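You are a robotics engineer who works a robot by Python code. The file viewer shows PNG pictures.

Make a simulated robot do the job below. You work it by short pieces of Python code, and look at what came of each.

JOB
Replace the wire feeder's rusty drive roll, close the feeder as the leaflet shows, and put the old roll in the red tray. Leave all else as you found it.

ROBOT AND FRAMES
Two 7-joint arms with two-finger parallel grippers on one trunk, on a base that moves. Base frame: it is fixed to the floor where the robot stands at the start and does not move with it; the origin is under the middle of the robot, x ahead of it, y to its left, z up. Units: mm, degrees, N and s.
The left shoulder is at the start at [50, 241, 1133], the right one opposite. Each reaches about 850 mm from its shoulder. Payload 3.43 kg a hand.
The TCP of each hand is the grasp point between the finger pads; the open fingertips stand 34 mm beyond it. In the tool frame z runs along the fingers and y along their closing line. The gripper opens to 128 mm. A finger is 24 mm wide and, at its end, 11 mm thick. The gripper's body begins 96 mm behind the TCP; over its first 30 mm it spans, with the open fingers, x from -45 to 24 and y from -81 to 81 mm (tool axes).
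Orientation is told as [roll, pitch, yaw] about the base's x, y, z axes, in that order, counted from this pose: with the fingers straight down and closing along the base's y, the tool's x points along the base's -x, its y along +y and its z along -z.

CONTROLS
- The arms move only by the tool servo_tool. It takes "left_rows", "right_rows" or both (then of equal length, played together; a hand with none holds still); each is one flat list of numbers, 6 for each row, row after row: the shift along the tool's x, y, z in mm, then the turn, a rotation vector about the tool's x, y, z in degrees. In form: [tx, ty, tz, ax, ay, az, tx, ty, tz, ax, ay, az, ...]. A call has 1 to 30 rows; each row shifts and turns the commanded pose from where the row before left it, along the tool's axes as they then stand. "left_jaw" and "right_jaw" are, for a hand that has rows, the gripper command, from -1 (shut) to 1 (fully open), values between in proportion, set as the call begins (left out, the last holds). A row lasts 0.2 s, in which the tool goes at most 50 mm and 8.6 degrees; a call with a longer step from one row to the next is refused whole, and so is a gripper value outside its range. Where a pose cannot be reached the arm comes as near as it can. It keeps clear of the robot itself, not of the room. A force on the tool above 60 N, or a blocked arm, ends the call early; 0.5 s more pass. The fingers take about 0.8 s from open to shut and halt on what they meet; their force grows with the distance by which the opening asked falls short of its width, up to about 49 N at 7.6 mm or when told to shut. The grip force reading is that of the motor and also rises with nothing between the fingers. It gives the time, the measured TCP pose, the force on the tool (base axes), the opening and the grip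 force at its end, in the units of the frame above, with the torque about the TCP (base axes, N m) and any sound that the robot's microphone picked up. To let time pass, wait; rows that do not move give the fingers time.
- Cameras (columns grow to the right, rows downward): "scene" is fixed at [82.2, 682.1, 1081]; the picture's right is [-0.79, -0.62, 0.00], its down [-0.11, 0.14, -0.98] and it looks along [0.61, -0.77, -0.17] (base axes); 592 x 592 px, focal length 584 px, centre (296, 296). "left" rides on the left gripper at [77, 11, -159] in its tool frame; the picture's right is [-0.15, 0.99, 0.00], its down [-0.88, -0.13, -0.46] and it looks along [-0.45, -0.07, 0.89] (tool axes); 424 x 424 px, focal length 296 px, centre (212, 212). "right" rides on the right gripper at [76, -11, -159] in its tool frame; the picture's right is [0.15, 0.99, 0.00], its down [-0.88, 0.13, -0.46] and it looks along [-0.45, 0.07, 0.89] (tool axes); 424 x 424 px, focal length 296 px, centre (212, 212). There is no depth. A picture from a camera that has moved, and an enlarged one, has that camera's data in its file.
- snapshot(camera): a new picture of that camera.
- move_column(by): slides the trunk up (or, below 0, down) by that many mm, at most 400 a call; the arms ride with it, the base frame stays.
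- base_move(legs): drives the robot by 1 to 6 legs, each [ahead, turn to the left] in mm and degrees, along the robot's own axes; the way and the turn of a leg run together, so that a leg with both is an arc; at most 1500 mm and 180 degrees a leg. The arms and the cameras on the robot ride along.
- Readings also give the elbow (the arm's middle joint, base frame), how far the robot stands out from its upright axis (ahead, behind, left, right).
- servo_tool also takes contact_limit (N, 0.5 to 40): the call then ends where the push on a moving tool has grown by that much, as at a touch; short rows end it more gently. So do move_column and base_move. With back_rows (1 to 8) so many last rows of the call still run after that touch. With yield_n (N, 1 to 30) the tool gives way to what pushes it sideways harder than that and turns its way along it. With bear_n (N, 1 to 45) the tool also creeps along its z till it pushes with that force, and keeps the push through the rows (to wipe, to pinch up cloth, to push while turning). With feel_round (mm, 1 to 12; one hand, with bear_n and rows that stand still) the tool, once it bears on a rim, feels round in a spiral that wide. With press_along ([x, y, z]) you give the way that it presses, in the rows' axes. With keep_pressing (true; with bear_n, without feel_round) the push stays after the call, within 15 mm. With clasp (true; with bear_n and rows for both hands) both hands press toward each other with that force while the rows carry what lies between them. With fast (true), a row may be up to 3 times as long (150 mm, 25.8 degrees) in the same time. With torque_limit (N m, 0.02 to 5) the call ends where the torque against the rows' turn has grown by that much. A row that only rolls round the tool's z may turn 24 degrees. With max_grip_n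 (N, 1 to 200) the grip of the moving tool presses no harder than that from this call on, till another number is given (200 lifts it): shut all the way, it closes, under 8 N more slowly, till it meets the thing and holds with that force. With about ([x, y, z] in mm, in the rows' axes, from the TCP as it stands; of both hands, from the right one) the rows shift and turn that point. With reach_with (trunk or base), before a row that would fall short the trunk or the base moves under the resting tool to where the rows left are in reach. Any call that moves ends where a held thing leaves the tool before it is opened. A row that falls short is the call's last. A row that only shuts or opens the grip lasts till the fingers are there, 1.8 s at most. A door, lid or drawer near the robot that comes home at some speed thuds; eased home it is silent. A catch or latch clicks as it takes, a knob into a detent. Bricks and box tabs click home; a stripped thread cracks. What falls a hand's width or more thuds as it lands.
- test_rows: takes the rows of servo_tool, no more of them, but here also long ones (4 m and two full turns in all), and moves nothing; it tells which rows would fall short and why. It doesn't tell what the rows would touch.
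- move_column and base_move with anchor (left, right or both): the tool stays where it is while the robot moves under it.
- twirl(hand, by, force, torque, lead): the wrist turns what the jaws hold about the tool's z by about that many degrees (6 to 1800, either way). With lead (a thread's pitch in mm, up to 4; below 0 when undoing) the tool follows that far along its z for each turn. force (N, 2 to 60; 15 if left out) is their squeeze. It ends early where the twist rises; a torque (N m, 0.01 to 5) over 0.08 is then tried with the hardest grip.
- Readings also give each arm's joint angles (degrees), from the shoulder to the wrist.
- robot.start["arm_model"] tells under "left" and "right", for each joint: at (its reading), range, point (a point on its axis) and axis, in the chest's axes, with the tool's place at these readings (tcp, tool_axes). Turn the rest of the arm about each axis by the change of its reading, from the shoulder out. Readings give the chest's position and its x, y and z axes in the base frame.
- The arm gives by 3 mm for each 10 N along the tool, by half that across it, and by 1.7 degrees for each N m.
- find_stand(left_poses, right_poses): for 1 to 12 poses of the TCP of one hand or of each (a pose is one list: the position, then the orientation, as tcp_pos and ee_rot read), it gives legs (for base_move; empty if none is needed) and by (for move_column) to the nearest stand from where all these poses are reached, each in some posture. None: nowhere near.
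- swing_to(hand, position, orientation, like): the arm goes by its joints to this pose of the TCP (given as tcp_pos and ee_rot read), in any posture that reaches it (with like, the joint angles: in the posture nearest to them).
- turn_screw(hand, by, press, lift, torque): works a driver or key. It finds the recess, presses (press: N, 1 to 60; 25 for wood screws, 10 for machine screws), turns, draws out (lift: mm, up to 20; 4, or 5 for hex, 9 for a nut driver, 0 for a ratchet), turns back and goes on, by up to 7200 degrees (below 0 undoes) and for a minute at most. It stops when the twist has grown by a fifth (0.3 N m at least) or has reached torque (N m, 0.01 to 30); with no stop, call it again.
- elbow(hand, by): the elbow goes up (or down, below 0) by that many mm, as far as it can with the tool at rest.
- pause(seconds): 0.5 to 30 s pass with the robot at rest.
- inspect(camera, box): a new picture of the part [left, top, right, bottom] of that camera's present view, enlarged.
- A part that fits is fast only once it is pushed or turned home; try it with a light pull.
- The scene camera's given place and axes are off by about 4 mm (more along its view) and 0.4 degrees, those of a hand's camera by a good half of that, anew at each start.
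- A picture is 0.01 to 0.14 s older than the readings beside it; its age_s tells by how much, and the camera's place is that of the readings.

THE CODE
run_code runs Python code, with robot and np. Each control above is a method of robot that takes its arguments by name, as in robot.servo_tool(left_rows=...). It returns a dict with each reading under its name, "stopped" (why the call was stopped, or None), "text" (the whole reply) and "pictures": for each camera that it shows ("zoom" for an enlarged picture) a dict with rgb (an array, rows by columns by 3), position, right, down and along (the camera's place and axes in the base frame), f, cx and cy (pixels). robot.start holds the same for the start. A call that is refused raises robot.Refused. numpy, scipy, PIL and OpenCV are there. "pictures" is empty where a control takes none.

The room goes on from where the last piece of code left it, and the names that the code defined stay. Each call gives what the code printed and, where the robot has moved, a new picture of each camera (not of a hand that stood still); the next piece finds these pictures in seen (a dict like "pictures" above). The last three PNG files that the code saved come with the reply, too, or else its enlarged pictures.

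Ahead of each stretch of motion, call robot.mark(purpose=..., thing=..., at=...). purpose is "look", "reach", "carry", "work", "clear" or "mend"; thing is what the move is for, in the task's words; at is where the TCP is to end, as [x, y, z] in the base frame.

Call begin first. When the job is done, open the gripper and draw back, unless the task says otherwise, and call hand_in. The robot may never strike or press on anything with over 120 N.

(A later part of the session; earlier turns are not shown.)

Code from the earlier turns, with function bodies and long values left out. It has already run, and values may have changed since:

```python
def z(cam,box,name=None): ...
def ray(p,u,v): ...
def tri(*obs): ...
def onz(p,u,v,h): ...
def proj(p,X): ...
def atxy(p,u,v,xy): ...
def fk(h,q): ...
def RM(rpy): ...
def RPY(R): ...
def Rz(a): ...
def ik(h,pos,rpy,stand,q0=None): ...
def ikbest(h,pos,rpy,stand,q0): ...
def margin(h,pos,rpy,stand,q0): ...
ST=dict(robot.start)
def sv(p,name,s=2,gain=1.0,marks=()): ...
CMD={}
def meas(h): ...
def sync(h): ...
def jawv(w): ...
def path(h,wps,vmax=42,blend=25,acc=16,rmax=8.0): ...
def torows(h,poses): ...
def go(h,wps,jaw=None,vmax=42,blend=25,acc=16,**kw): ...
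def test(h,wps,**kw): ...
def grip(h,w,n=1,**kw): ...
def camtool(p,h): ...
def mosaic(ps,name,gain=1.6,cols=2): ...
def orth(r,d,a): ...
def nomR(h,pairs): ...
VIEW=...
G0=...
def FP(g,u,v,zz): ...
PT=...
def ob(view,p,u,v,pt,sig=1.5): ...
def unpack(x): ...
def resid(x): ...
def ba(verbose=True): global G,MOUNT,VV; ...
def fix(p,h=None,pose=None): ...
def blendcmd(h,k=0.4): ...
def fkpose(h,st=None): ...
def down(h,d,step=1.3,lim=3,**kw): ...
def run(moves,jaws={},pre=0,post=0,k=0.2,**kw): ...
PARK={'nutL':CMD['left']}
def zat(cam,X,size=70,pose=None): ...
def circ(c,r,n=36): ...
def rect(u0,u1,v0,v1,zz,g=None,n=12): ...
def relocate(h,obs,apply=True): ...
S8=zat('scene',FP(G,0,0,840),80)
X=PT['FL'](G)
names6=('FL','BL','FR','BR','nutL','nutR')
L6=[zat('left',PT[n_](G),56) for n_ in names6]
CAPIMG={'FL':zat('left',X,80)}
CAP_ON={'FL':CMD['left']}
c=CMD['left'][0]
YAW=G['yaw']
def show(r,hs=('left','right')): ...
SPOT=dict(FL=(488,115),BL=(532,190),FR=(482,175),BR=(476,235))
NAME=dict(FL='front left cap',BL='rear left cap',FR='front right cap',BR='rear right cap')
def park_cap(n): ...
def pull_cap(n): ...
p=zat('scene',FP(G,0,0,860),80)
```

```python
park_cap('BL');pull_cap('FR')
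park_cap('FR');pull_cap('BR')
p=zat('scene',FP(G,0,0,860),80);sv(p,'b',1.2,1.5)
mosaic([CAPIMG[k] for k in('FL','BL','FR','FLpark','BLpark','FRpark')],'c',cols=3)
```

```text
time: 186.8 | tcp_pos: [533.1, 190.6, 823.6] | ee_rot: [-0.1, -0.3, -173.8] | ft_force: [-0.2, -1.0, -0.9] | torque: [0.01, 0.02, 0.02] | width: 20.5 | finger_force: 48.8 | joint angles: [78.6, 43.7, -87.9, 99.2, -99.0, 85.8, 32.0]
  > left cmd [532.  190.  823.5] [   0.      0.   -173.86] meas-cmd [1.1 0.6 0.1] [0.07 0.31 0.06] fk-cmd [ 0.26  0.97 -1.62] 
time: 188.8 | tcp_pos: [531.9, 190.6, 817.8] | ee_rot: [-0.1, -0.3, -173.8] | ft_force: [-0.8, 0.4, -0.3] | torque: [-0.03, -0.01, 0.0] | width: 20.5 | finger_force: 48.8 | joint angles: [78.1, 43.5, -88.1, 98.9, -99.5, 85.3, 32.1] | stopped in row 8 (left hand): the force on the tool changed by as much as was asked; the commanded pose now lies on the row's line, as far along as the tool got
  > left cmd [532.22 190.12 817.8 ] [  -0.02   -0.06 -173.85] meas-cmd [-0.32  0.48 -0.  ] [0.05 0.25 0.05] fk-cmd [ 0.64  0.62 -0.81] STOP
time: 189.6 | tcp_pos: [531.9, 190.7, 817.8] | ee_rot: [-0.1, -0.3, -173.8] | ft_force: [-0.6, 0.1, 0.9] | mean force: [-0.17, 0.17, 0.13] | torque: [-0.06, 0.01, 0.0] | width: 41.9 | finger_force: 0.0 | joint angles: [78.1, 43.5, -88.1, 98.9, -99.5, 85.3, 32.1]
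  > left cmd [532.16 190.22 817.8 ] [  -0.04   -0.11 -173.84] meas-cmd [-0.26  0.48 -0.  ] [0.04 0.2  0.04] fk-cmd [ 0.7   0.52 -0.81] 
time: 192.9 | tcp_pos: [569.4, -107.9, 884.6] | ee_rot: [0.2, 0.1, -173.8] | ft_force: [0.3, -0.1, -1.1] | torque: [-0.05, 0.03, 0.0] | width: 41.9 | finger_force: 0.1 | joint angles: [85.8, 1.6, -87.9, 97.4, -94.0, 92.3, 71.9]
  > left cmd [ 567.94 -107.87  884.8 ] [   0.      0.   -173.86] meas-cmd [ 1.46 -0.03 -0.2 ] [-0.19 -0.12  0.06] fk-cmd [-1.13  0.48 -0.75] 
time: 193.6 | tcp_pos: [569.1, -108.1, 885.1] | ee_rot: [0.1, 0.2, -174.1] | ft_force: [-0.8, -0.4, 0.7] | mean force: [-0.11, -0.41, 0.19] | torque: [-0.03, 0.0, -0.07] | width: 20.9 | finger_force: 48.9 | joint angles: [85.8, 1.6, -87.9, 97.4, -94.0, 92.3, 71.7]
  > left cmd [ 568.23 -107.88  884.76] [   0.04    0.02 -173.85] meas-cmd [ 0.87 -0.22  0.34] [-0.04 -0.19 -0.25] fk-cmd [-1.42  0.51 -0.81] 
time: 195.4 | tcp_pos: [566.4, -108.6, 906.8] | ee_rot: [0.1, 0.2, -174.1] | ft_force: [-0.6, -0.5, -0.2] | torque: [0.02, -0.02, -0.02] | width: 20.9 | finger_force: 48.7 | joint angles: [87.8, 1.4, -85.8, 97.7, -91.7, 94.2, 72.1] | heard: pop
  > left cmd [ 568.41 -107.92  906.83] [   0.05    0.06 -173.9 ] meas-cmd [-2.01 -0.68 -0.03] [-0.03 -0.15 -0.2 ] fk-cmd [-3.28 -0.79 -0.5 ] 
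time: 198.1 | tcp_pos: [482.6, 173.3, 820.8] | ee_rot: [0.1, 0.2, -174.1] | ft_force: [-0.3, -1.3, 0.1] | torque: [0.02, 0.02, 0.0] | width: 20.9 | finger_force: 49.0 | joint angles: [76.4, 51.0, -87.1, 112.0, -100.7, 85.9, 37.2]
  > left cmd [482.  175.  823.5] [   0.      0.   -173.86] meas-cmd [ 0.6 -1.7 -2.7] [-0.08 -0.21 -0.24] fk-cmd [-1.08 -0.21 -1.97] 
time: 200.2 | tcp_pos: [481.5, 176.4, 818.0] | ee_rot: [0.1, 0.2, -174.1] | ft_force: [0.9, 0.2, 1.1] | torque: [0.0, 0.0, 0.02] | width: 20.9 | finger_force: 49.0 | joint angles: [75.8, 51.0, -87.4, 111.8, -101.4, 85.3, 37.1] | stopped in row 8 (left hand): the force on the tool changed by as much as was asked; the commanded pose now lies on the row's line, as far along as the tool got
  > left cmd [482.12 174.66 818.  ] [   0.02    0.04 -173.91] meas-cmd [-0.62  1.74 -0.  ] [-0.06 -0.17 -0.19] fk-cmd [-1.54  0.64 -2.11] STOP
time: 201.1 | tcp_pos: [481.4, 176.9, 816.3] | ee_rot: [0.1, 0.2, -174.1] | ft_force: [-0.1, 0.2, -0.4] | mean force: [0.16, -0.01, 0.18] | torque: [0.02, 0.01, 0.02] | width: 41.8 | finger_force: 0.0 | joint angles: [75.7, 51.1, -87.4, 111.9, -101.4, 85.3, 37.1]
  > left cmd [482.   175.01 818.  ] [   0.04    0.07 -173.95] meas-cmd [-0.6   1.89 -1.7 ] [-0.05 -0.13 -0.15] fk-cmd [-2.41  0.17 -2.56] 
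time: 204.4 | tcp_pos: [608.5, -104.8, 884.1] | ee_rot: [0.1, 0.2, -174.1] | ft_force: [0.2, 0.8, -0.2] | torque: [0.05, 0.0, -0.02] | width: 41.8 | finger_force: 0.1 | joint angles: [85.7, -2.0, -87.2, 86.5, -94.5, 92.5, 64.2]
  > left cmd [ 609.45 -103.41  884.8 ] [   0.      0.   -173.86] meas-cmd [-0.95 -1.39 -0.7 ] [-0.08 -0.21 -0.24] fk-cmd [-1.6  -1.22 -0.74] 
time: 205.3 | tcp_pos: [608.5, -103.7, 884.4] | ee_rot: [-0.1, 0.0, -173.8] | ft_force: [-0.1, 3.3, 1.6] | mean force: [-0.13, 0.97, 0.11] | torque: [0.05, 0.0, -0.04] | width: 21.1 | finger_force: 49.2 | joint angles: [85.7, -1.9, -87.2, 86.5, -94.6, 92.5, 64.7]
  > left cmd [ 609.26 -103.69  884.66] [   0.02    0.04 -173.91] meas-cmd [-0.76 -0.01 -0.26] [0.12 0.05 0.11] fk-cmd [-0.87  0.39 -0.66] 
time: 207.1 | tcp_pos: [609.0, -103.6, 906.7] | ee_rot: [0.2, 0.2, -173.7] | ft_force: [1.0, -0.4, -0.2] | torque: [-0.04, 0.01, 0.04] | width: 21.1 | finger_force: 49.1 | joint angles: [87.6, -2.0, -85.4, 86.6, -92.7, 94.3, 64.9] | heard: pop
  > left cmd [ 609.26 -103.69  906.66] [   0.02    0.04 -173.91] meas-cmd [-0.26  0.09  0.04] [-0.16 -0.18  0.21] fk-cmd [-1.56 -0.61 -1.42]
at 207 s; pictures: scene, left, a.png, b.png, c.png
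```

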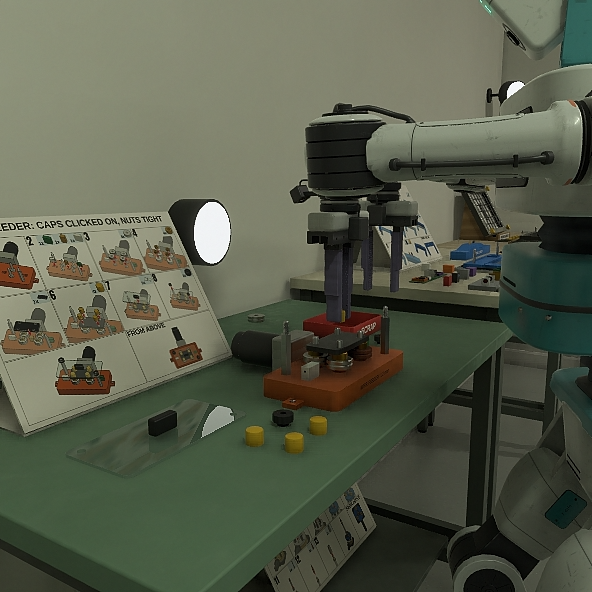

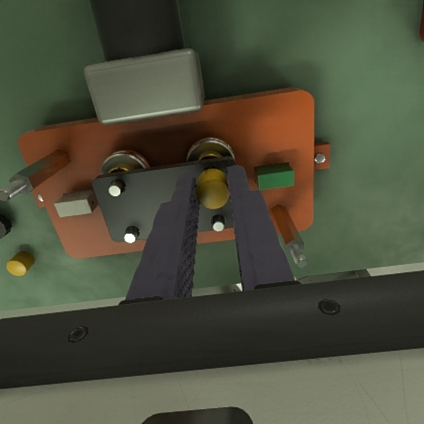

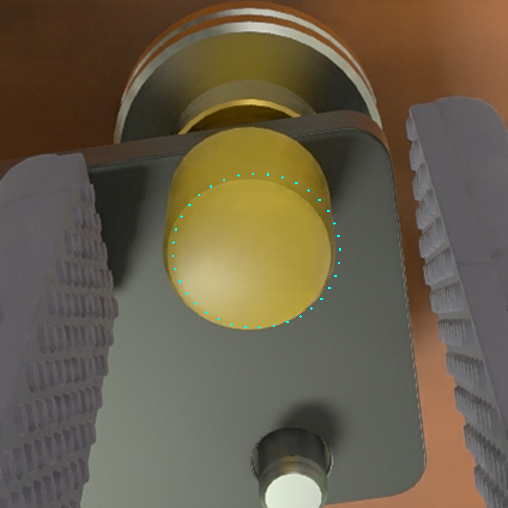

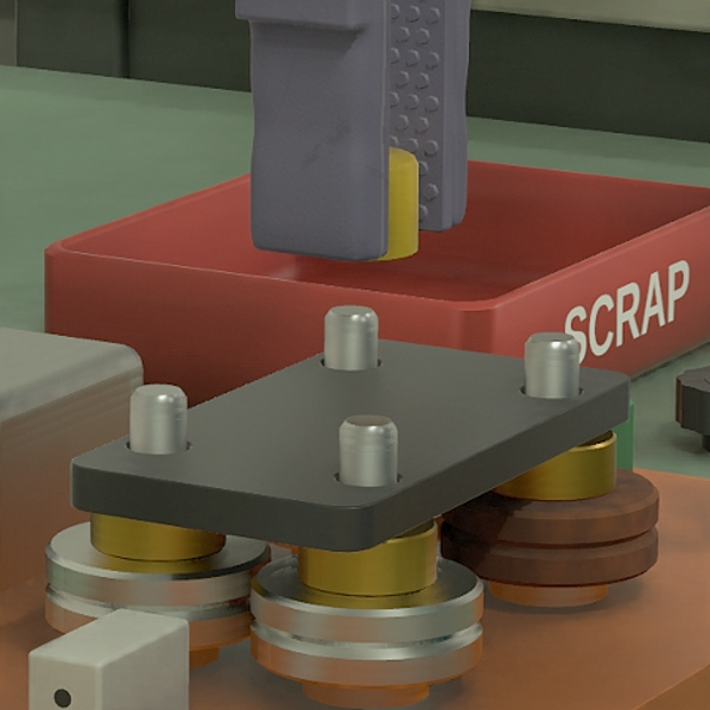

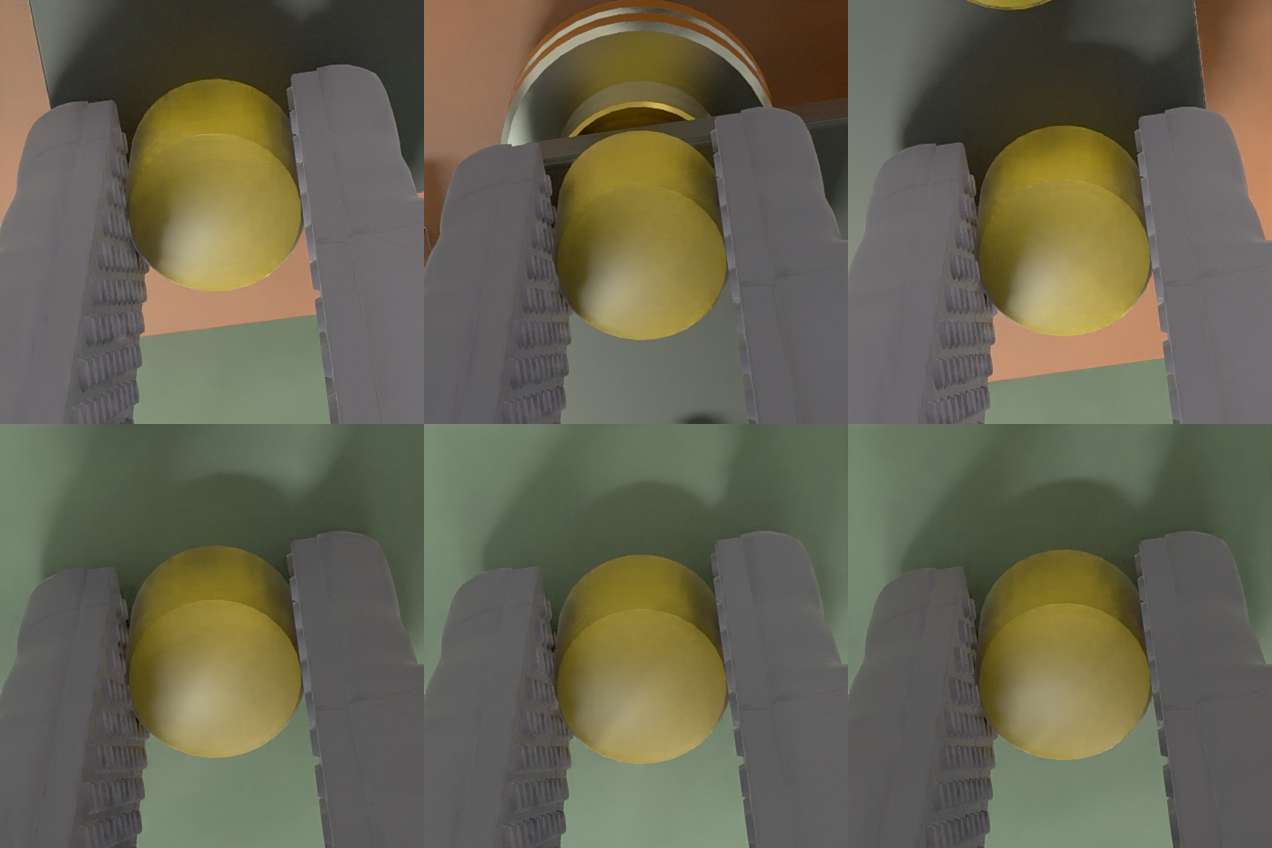

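```python
G0['zp']=(858,5)
for n_,(su,sv_) in dict(FL=(-1,-1),BL=(-1,1),FR=(1,-1),BR=(1,1)).items():
    PT['p'+n_]=(lambda a,b:(lambda g:FP(g,a*g['ru'],b*g['rv'],g['zp'])))(su,sv_)
G['zp']=858.2
PINS=('pFL','pBL','pFR','pBR')
SP=[zat('scene',PT[n_](G),20) for n_ in PINS];mosaic(SP,'c');SPLATE=zat('scene',FP(G,0,0,845),80)
park_cap('BR')
c=CMD['left'][0];X=FP(G,0,0,847.5)
r=go('left',[(c+[4,-14,62],)],acc=16)
robot.mark(purpose='reach',thing='plate',at=[X[0],X[1],870])
r=go('left',[([505,150,950],),([X[0],X[1],950],YAW-180),([X[0],X[1],903],)],jaw=128,blend=22,acc=12)
p=zat('left',X,220);sv(p,'a',2,1.5,[circ(PT[n_](G),3.7,12) for n_ in PINS]+[rect(-57,57,-30,30,847.5)])
L7=[zat('left',PT[n_](G),40) for n_ in PINS];mosaic(L7,'b')
```

```text
time: 210.3 | tcp_pos: [475.2, 234.8, 823.2] | ee_rot: [0.1, 0.1, -173.7] | ft_force: [0.4, -0.1, -0.9] | torque: [0.0, -0.01, 0.0] | width: 21.1 | finger_force: 49.2 | joint angles: [75.4, 56.2, -84.7, 106.2, -99.6, 85.7, 26.4]
  > left cmd [476.  235.  823.5] [   0.      0.   -173.86] meas-cmd [-0.8 -0.2 -0.3] [-0.09 -0.11  0.16] fk-cmd [-1.83 -0.52 -1.48] 
time: 212.6 | tcp_pos: [476.2, 235.5, 816.6] | ee_rot: [0.1, 0.1, -173.7] | ft_force: [-0.3, 0.0, 0.3] | torque: [0.01, -0.01, 0.01] | width: 21.1 | finger_force: 48.8 | joint angles: [74.7, 55.9, -85.0, 105.6, -100.2, 84.9, 26.2] | stopped in row 9 (left hand): the force on the tool changed by as much as was asked; the commanded pose now lies on the row's line, as far along as the tool got
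  > left cmd [475.84 234.96 816.6 ] [   0.02    0.02 -173.83] meas-cmd [ 0.36  0.54 -0.  ] [-0.07 -0.09  0.13] fk-cmd [-0.66 -0.12 -1.5 ] STOP
time: 213.4 | tcp_pos: [476.2, 235.5, 816.6] | ee_rot: [0.1, 0.1, -173.7] | ft_force: [-0.1, -0.3, 0.2] | mean force: [0.07, -0.01, 0.08] | torque: [0.01, 0.0, 0.01] | width: 41.8 | finger_force: 0.1 | joint angles: [74.7, 55.9, -85.0, 105.6, -100.2, 84.9, 26.2]
  > left cmd [475.91 235.07 816.6 ] [   0.04    0.04 -173.8 ] meas-cmd [ 0.29  0.43 -0.  ] [-0.06 -0.07  0.1 ] fk-cmd [-0.73 -0.23 -1.54] 
time: 214.7 | tcp_pos: [479.6, 220.9, 876.4] | ee_rot: [0.1, 0.0, -173.7] | ft_force: [-0.4, 0.4, -0.5] | torque: [0.03, -0.03, 0.03] | width: 41.8 | finger_force: 0.1 | joint angles: [80.3, 55.3, -81.1, 108.7, -94.9, 92.6, 29.3]
  > left cmd [479.97 221.15 878.6 ] [   0.05    0.05 -173.78] meas-cmd [-0.37 -0.25 -2.2 ] [-0.06  0.04  0.08] fk-cmd [-1.57  0.03 -2.29] 
time: 217.7 | tcp_pos: [585.2, -68.6, 901.8] | ee_rot: [0.1, 0.0, -173.7] | ft_force: [1.3, 0.8, 0.6] | torque: [-0.03, 0.02, -0.02] | width: 127.9 | finger_force: 0.1 | joint angles: [86.7, 5.7, -85.2, 95.2, -92.9, 94.7, 65.7]
  > left cmd [584.84 -69.71 903.  ] [   0.      0.   -173.86] meas-cmd [ 0.36  1.11 -1.2 ] [-0.1  -0.01  0.16] fk-cmd [-0.49  1.63 -0.96]
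at 218 s; pictures: scene, left, c.png, a.png, b.png
```

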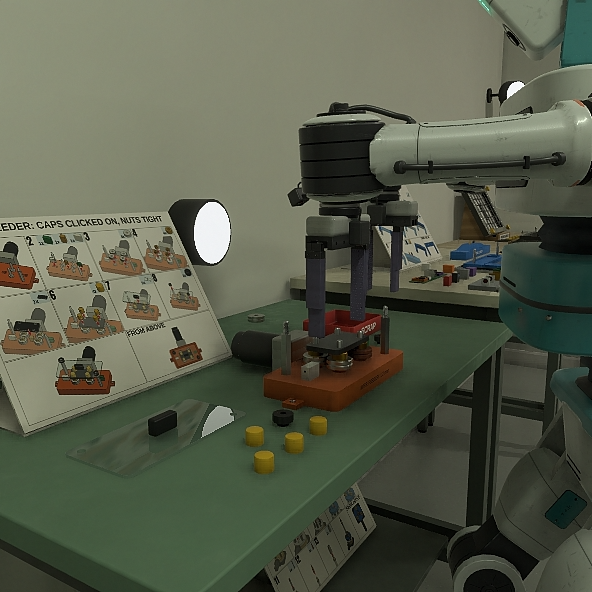

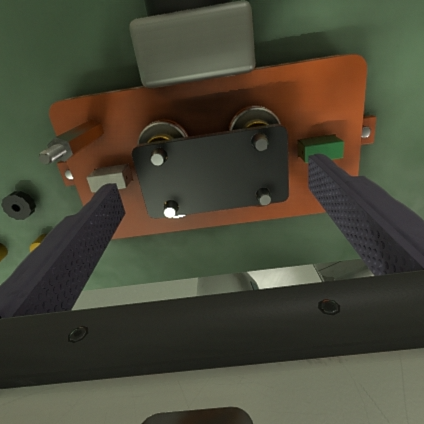

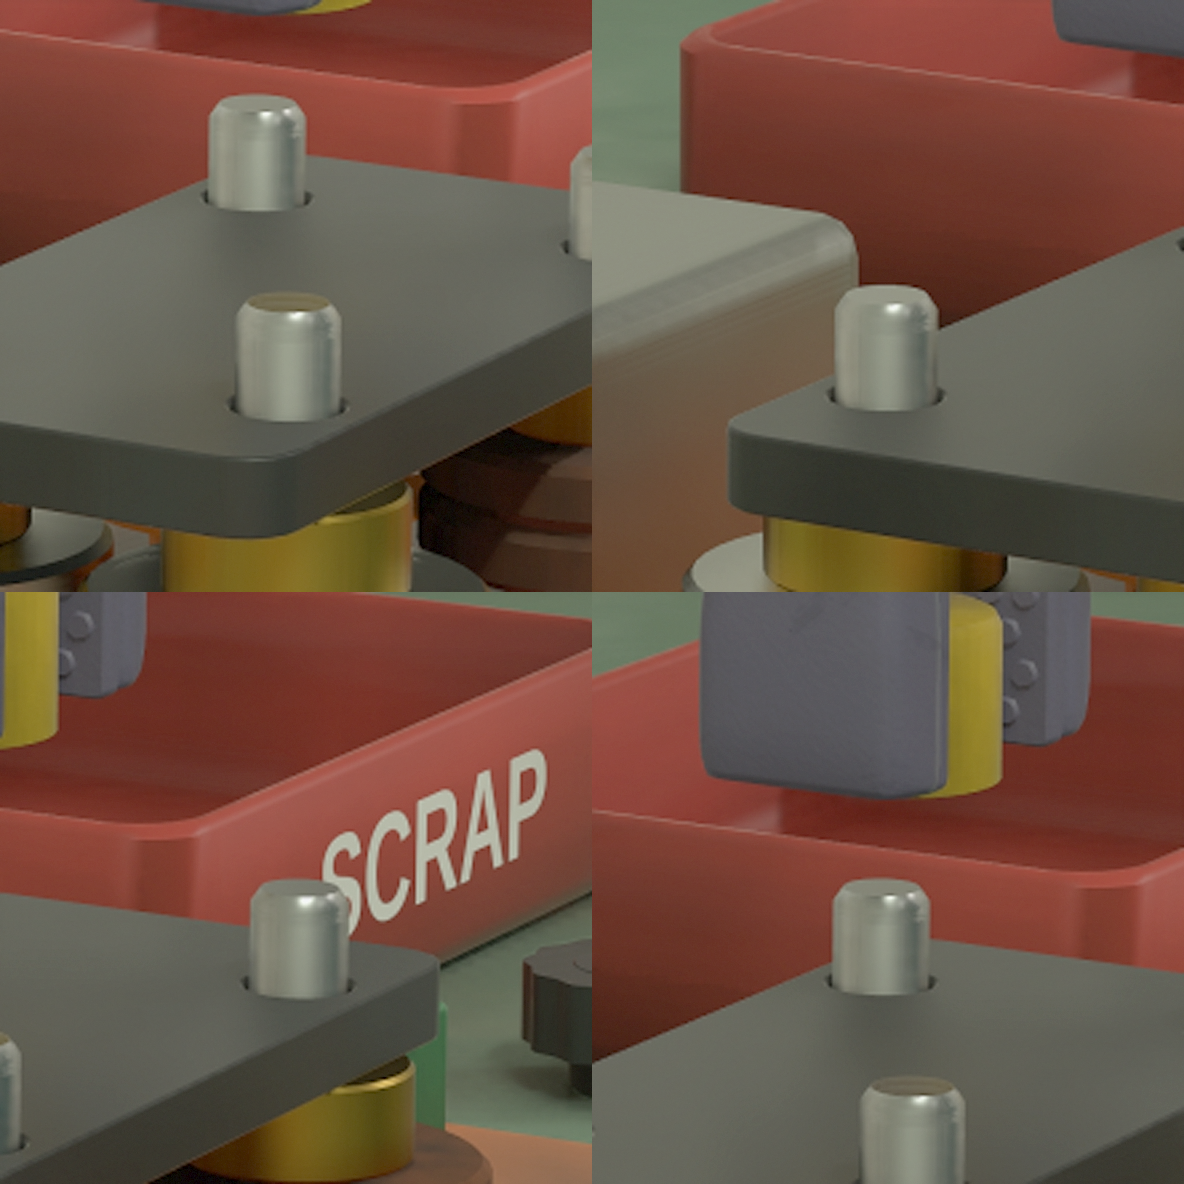

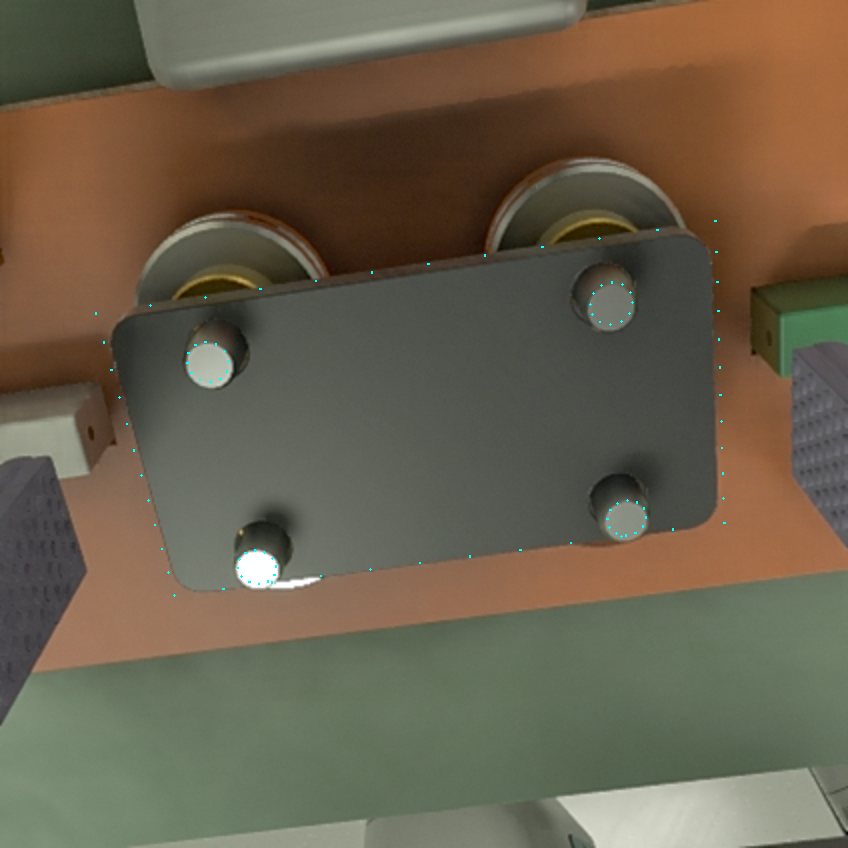

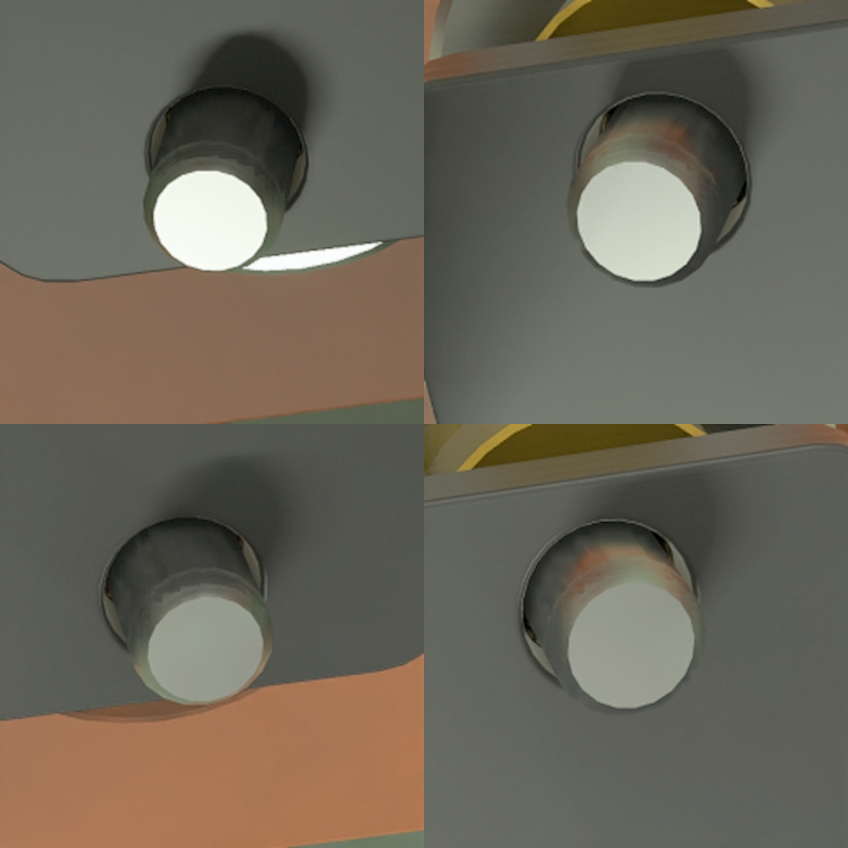

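```python
VIEW['l7']=('left',)+CMD['left']
for p_,n_,(u,v) in zip(L7,PINS,((210.5,220),(638.5-424,221),(205,649.5-424),(631-424,645-424))): ob('l7',p_,u,v,n_,1.5)
for p_,n_,(u,v) in zip(SP,PINS,((289,302),(887-592,294),(300,888-592),(881-592,887-592))): ob('scene',p_,u,v,n_,1.5)
ba();YAW=G['yaw'];CMD['left']=VV['l7'][1:]
print('guide top',atxy(S8,128/1.5,695/1.5,FP(G,-101,-7,0)))
X=FP(G,0,0,847.5)
r=go('left',[([X[0],X[1],871],YAW-180)],vmax=20,acc=9)
r=grip('left',0,max_grip_n=40)
PL=[zat('left',PT[n_](G),40) for n_ in PINS];mosaic(PL,'b')
p=zat('scene',FP(G,0,0,845),90);sv(p,'a',1.2,1.5)
```

```text
{'cx': (584.75, 0.17), 'cy': (-69.72, 0.17), 'yaw': (6.11, 0.09), 'pu': (92.03, 0.17), 'pv': (39.96, 0.15), 'ru': (36.06, 0.09), 'rv': (20.84, 0.07), 'zn': (892.14, 0.5), 'zc': (865.33, 0.55), 'su': (136.9, 0.26), 'zs': (790.51, 0.69), 'hw': (11.61, 0.1), 'zt': (33.7, 0.42), 'yo': (0.71, 0.13), 'zp': (858.18, 0.51)}
{'left': array([  75.18,   10.51, -153.81]), 'right': array([  77.79,   -9.22, -161.16]), 'scene': array([  79.19,  684.8 , 1080.75])} [-0.91 -0.4   2.75 -0.28 -0.06  0.15  1.    0.89 -1.08 -0.73  0.39  0.07
 -0.75  0.67 -0.06 -0.13  0.38  0.24]
cost 34.60901653090902 136
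[]
guide top [567.36  30.21 829.82]
time: 218.8 | tcp_pos: [585.0, -69.8, 868.7] | ee_rot: [0.2, -0.1, -174.0] | ft_force: [-0.5, 0.2, 0.3] | torque: [0.0, 0.01, 0.03] | width: 127.9 | finger_force: 0.0 | joint angles: [83.8, 5.8, -88.0, 95.1, -95.9, 91.9, 65.2]
  > left cmd [584.75 -69.72 871.  ] [   0.      0.   -173.89] meas-cmd [ 0.25 -0.08 -2.3 ] [-0.21  0.08 -0.11] fk-cmd [-1.4   0.79 -1.53] 
time: 219.8 | tcp_pos: [585.0, -69.8, 868.7] | ee_rot: [0.2, 0.0, -174.0] | ft_force: [-0.9, 1.2, 0.3] | mean force: [0.14, -0.07, 0.23] | torque: [-0.04, -0.03, -0.03] | width: 111.4 | finger_force: 36.9 | joint angles: [83.8, 5.8, -88.0, 95.1, -95.9, 91.9, 65.3]
  > left cmd [584.8  -69.73 870.54] [   0.04   -0.02 -173.91] meas-cmd [ 0.2  -0.07 -1.84] [-0.16 -0.04 -0.09] fk-cmd [-1.45  0.81 -1.07]
at 220 s; pictures: scene, left, b.png, a.png
```

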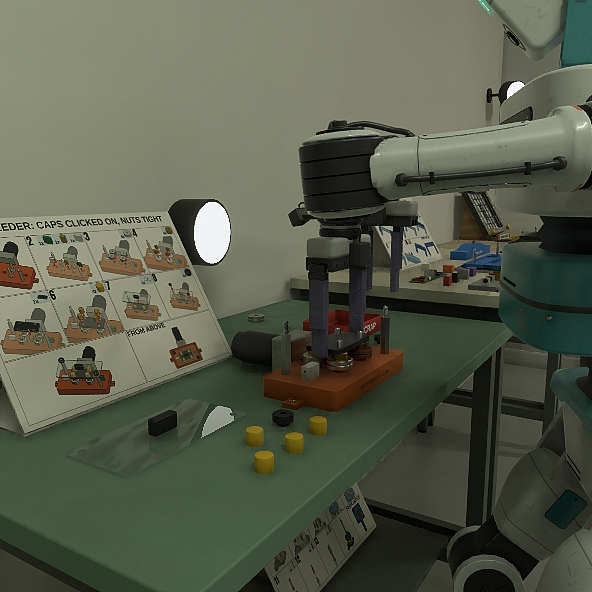

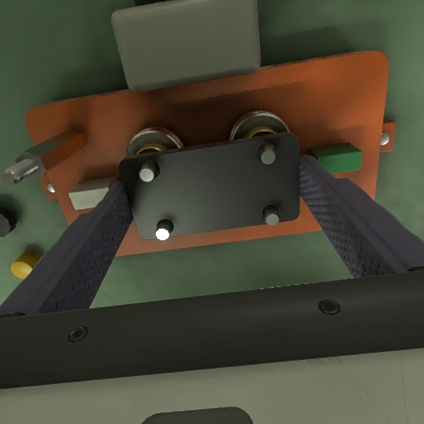

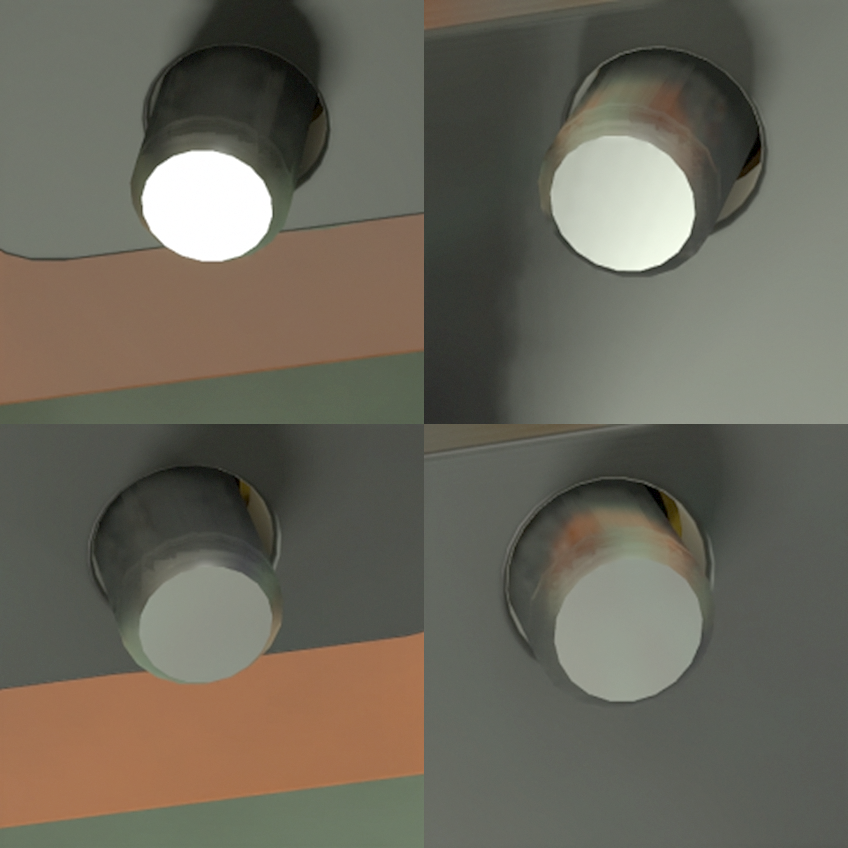

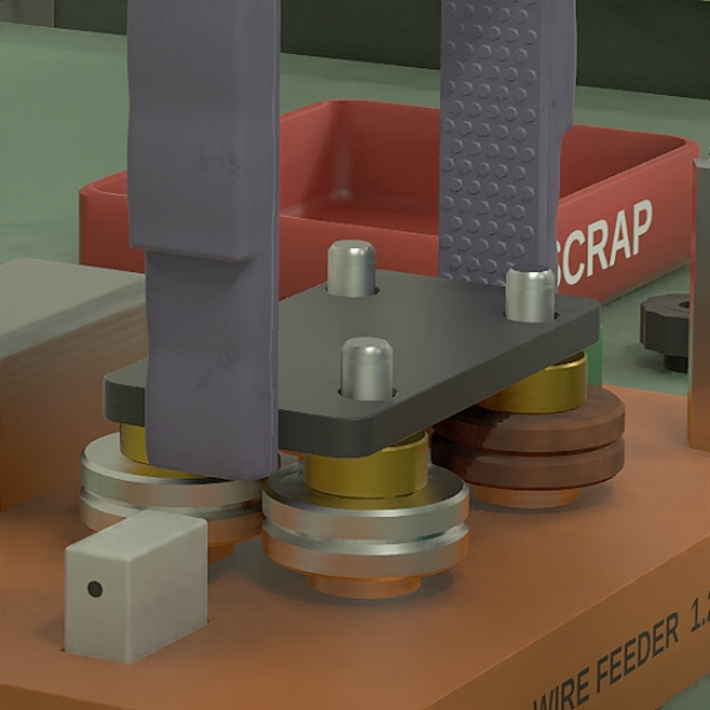

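```python
PLATE_ON=relocate('left',[(p_,u,v,PT[n_](G)) for p_,n_,(u,v) in zip(PL,PINS,((207.5,206),(623-424,203),(205,624-424),(628.5-424,629-424)))],False)
c=CMD['left'][0]
robot.mark(purpose='carry',thing='plate',at=[580,150,955])
r=go('left',[(c+[0,0,24],)],vmax=6,acc=2.5,contact_limit=12)
assert not r['stopped']
PLH=z('left',[100,110,320,330])
r=go('left',[(c+[0,0,85],),([580,150,955],)],blend=22,acc=14)
X=FP(G,G['ru'],-G['rv'],839.5)
test('right',[([640,-260,955],70),([X[0],X[1],955],YAW),([X[0],X[1],860],)])
p=zat('scene',FP(G,0,0,845),80);sv(p,'a',1.4,1.5);SOPEN=p;sv(PLH,'b',1.5,1.5)
```

```text
relocated [584.62 -70.23 870.61] [   0.17   -0.01 -174.01] d [-0.22 -0.48  0.43] res [-0.38 -0.03 -0.11 -0.31  0.3   0.35  0.26  0.18]
time: 221.7 | tcp_pos: [584.5, -70.6, 894.4] | ee_rot: [0.2, 0.0, -174.0] | ft_force: [0.5, -0.3, -1.7] | torque: [-0.02, -0.04, 0.02] | width: 111.3 | finger_force: 37.2 | joint angles: [86.1, 5.6, -85.8, 95.2, -93.4, 94.1, 65.6]
  > left cmd [584.84 -69.75 894.17] [   0.07   -0.02 -173.93] meas-cmd [-0.34 -0.85  0.23] [-0.13 -0.03 -0.07] fk-cmd [-1.09  0.29  1.03] 
time: 224.1 | tcp_pos: [578.9, 149.7, 955.3] | ee_rot: [0.2, 0.0, -174.0] | ft_force: [-0.3, 0.0, -1.7] | torque: [0.03, 0.01, 0.0] | width: 111.3 | finger_force: 36.5 | joint angles: [90.4, 32.3, -79.4, 91.9, -89.2, 100.8, 35.8]
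  > left cmd [580. 150. 955.] [   0.1    -0.01 -173.94] meas-cmd [-1.1 -0.3  0.3] [-0.1  -0.02 -0.06] fk-cmd [-1.32  0.65  1.37] 
every row is in reach
at 224 s; pictures: scene, left, a.png, b.png
```

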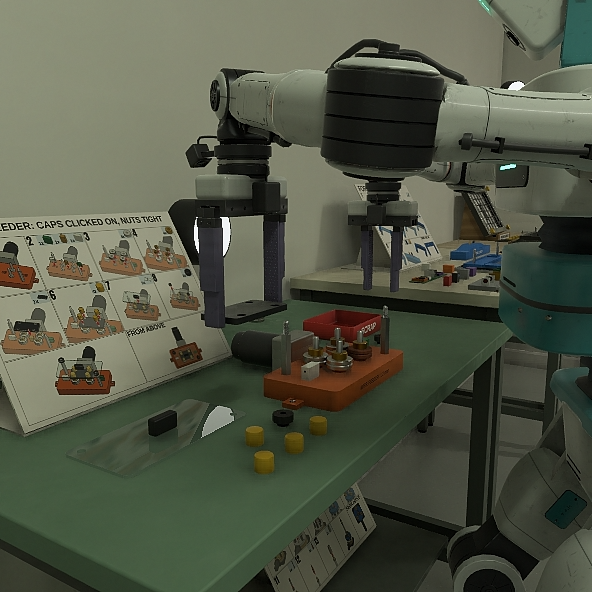

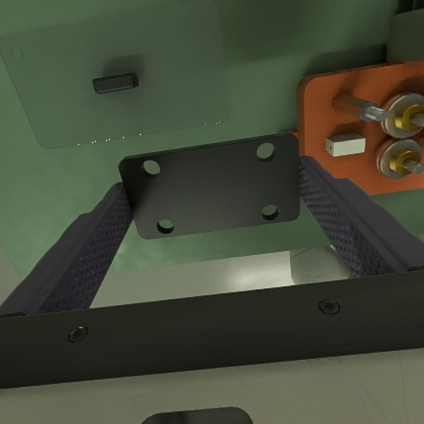

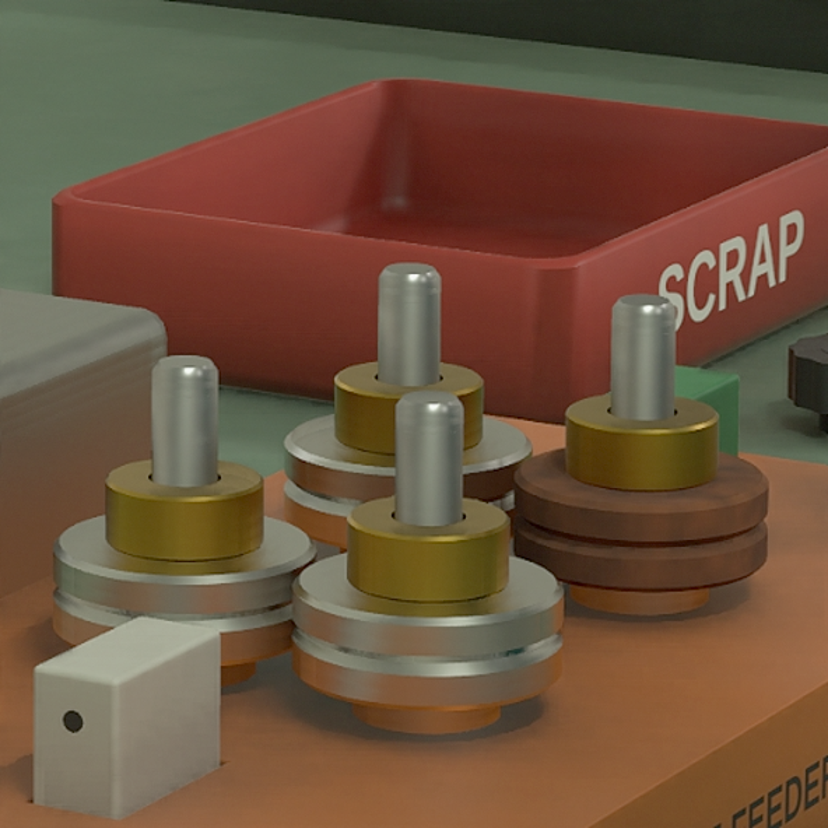

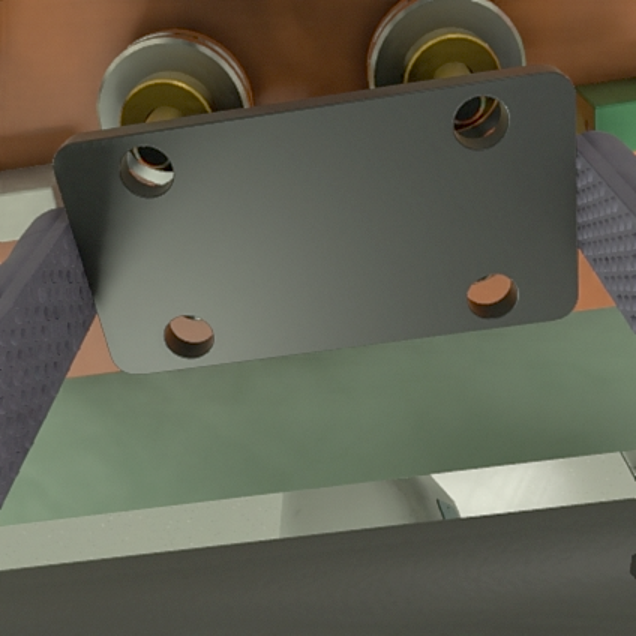

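```python
robot.mark(purpose='reach',thing='spacer on the rusty roll',at=[X[0],X[1],865.3])
r=go('right',[([635,-250,950],65),([X[0],X[1],950],YAW),([X[0],X[1],898],)],blend=22,acc=12,jaw=42)
p=zat('right',X,150);sv(p,'a',2,1.5,[circ(PT[n_](G),3.7,12) for n_ in PINS]+[circ(X,12),rect(-10,10,-5,5,829),rect(71,101,-7,7,829)]);R6all=p
R6=[zat('right',PT[n_](G),40) for n_ in PINS+('nutR','nutL')];mosaic(R6,'b',cols=3)
```

```text
time: 227.9 | tcp_pos: [566.8, -108.2, 897.5] | ee_rot: [-0.2, 0.2, 6.2] | ft_force: [0.4, -0.2, -0.4] | torque: [-0.03, -0.02, 0.01] | width: 41.5 | finger_force: 0.0 | joint angles: [85.5, 28.3, -84.8, 119.0, 88.2, -94.6, 114.1]
  > right cmd [ 567.87 -107.79  898.  ] [0.   0.   6.11] meas-cmd [-1.07 -0.41 -0.5 ] [-0.22  0.18  0.09] fk-cmd [-1.31 -0.98  0.28]
at 228 s; pictures: scene, right, a.png, b.png
```

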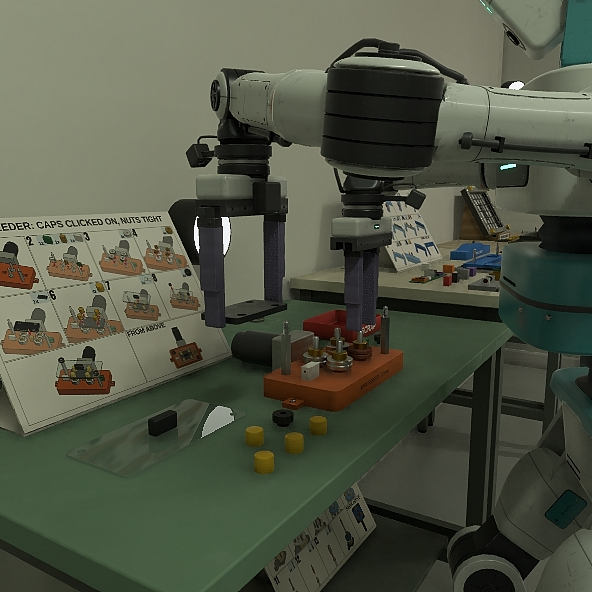

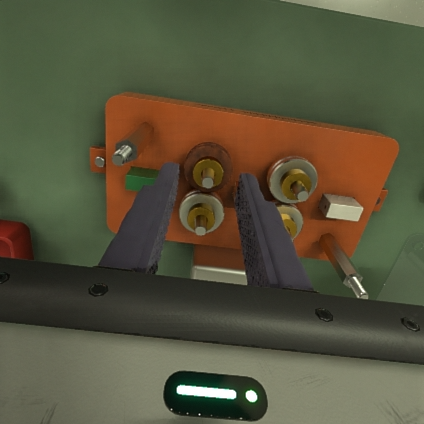

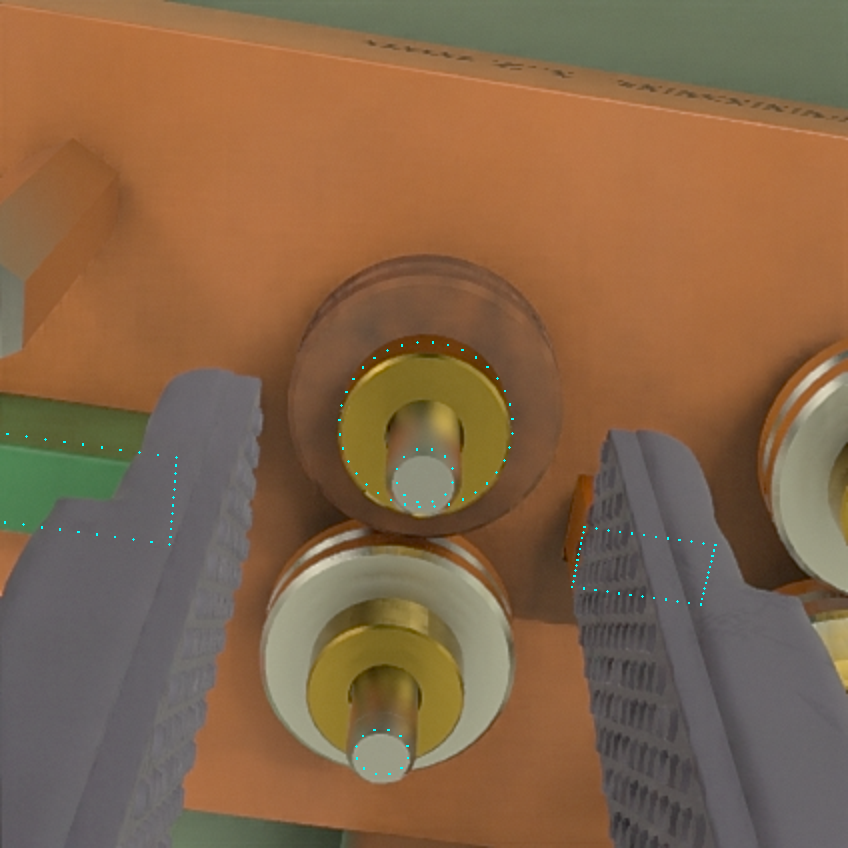

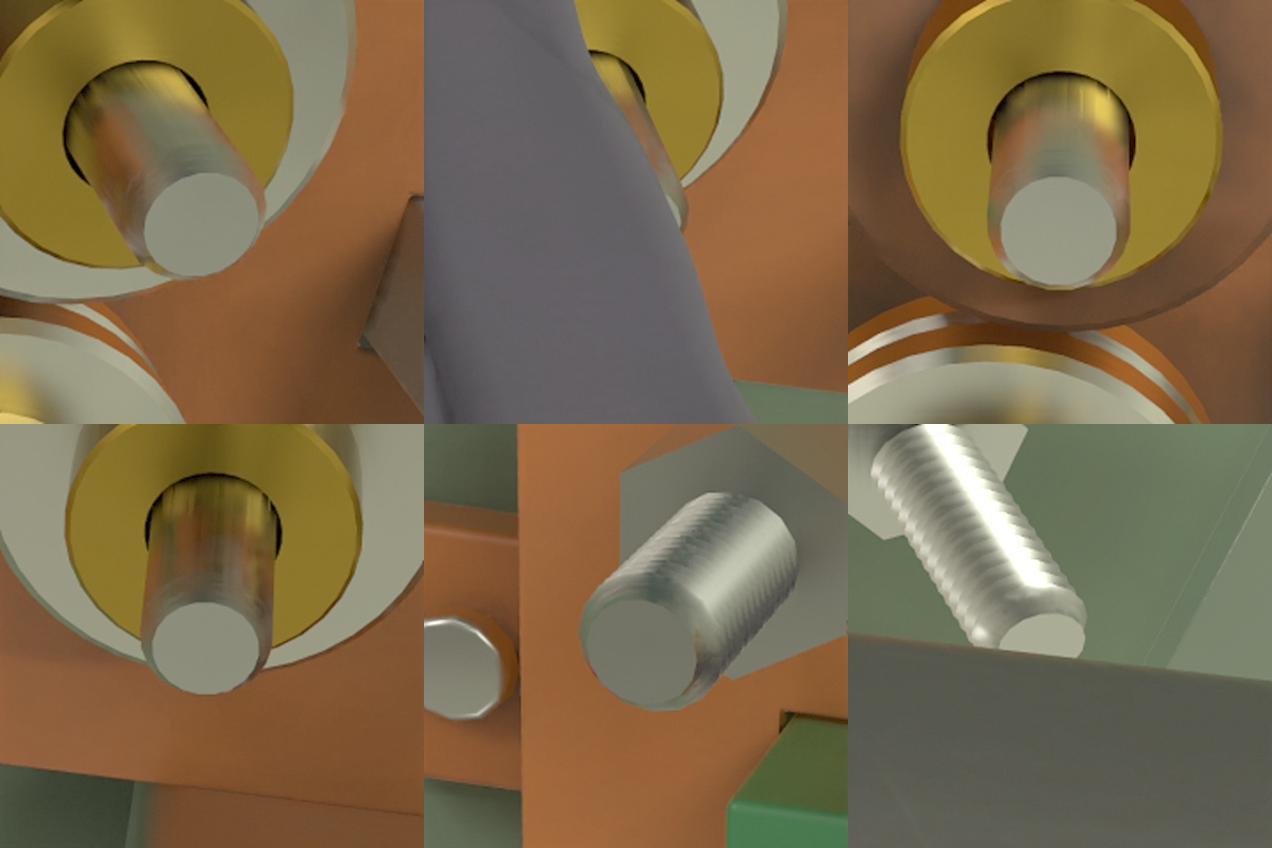

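```python
VIEW['r6']=('right',)+CMD['right'];blendcmd('right',.4);VIEW['r6']=('right',)+CMD['right']
for i,n_,(u,v) in ((0,'pFL',(201.5,224.5)),(2,'pFR',(1058.5-848,232)),(3,'pBR',(204.5,648-424)),(4,'nutR',(642-424,654-424)),(5,'nutL',(1041-848,645-424))): ob('r6',R6[i],u,v,n_,1.5 if i<5 else 4)
ba();YAW=G['yaw'];CMD['right']=VV['r6'][1:];X=FP(G,G['ru'],-G['rv'],839.5)
r=go('right',[([X[0],X[1],865.5],YAW)],vmax=20,acc=9)
r=grip('right',0,max_grip_n=30)
SPI=zat('right',X,80);SPP=[zat('right',PT[n_](G),40) for n_ in ('pFL','pFR','nutR')];mosaic([SPI]+SPP,'a');SP_CMD=CMD['right'];SP_ST=dict(ST)
p=zat('scene',X,60);sv(p,'b',1,1.5)
robot.mark(purpose='carry',thing='spacer',at=[640,-250,817])
r=go('right',[(CMD['right'][0]+[0,0,34],)],vmax=6,acc=3,contact_limit=12)
```

```text
{'cx': (584.85, 0.16), 'cy': (-69.69, 0.16), 'yaw': (6.11, 0.08), 'pu': (91.91, 0.16), 'pv': (39.94, 0.14), 'ru': (35.99, 0.08), 'rv': (20.8, 0.06), 'zn': (892.13, 0.49), 'zc': (865.5, 0.55), 'su': (136.8, 0.25), 'zs': (790.72, 0.67), 'hw': (11.62, 0.1), 'zt': (33.7, 0.42), 'yo': (0.76, 0.12), 'zp': (858.23, 0.5)}
{'left': array([  75.26,   10.52, -153.71]), 'right': array([  78.19,   -9.39, -161.56]), 'scene': array([  79.66,  684.04, 1080.7 ])} [-0.87 -0.39  2.8  -0.41 -0.07  0.16  1.19  0.8  -1.28 -0.98  0.53  0.04
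 -0.63  0.49 -0.07 -0.14  0.36  0.26]
cost 38.962213791005276 146
[]
time: 229.1 | tcp_pos: [568.8, -106.8, 863.5] | ee_rot: [0.0, 0.1, 6.0] | ft_force: [0.0, 0.0, -0.4] | torque: [0.01, -0.02, 0.0] | width: 41.5 | finger_force: 0.1 | joint angles: [82.0, 28.6, -87.7, 118.6, 83.1, -92.0, 113.7]
  > right cmd [ 568.   -107.69  865.5 ] [0.   0.   6.11] meas-cmd [ 0.8   0.89 -2.  ] [-0.01  0.1  -0.11] fk-cmd [ 0.56 -0.92 -0.62] 
time: 230.5 | tcp_pos: [568.6, -108.4, 865.4] | ee_rot: [0.0, 0.2, 6.0] | ft_force: [0.5, 0.1, 0.5] | mean force: [-0.06, -0.15, -0.14] | torque: [0.01, 0.01, 0.04] | width: 22.5 | finger_force: 28.1 | joint angles: [82.1, 28.5, -87.6, 118.4, 83.3, -92.1, 113.6]
  > right cmd [ 568.16 -107.51  865.1 ] [0.   0.02 6.09] meas-cmd [ 0.44 -0.89  0.3 ] [-0.02  0.18 -0.09] fk-cmd [ 0.76 -0.49  0.76] 
time: 232.5 | tcp_pos: [569.0, -109.0, 899.2] | ee_rot: [0.0, 0.1, 6.0] | ft_force: [0.8, 0.8, -0.7] | torque: [0.0, -0.02, -0.03] | width: 22.5 | finger_force: 28.3 | joint angles: [85.2, 28.4, -84.3, 118.7, 88.0, -95.1, 113.9]
  > right cmd [ 568.24 -107.69  899.16] [0.   0.06 6.07] meas-cmd [ 0.76 -1.31  0.04] [-0.    0.04 -0.07] fk-cmd [ 1.09 -0.86 -0.04]
at 232 s; pictures: scene, right, a.png, b.png
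```

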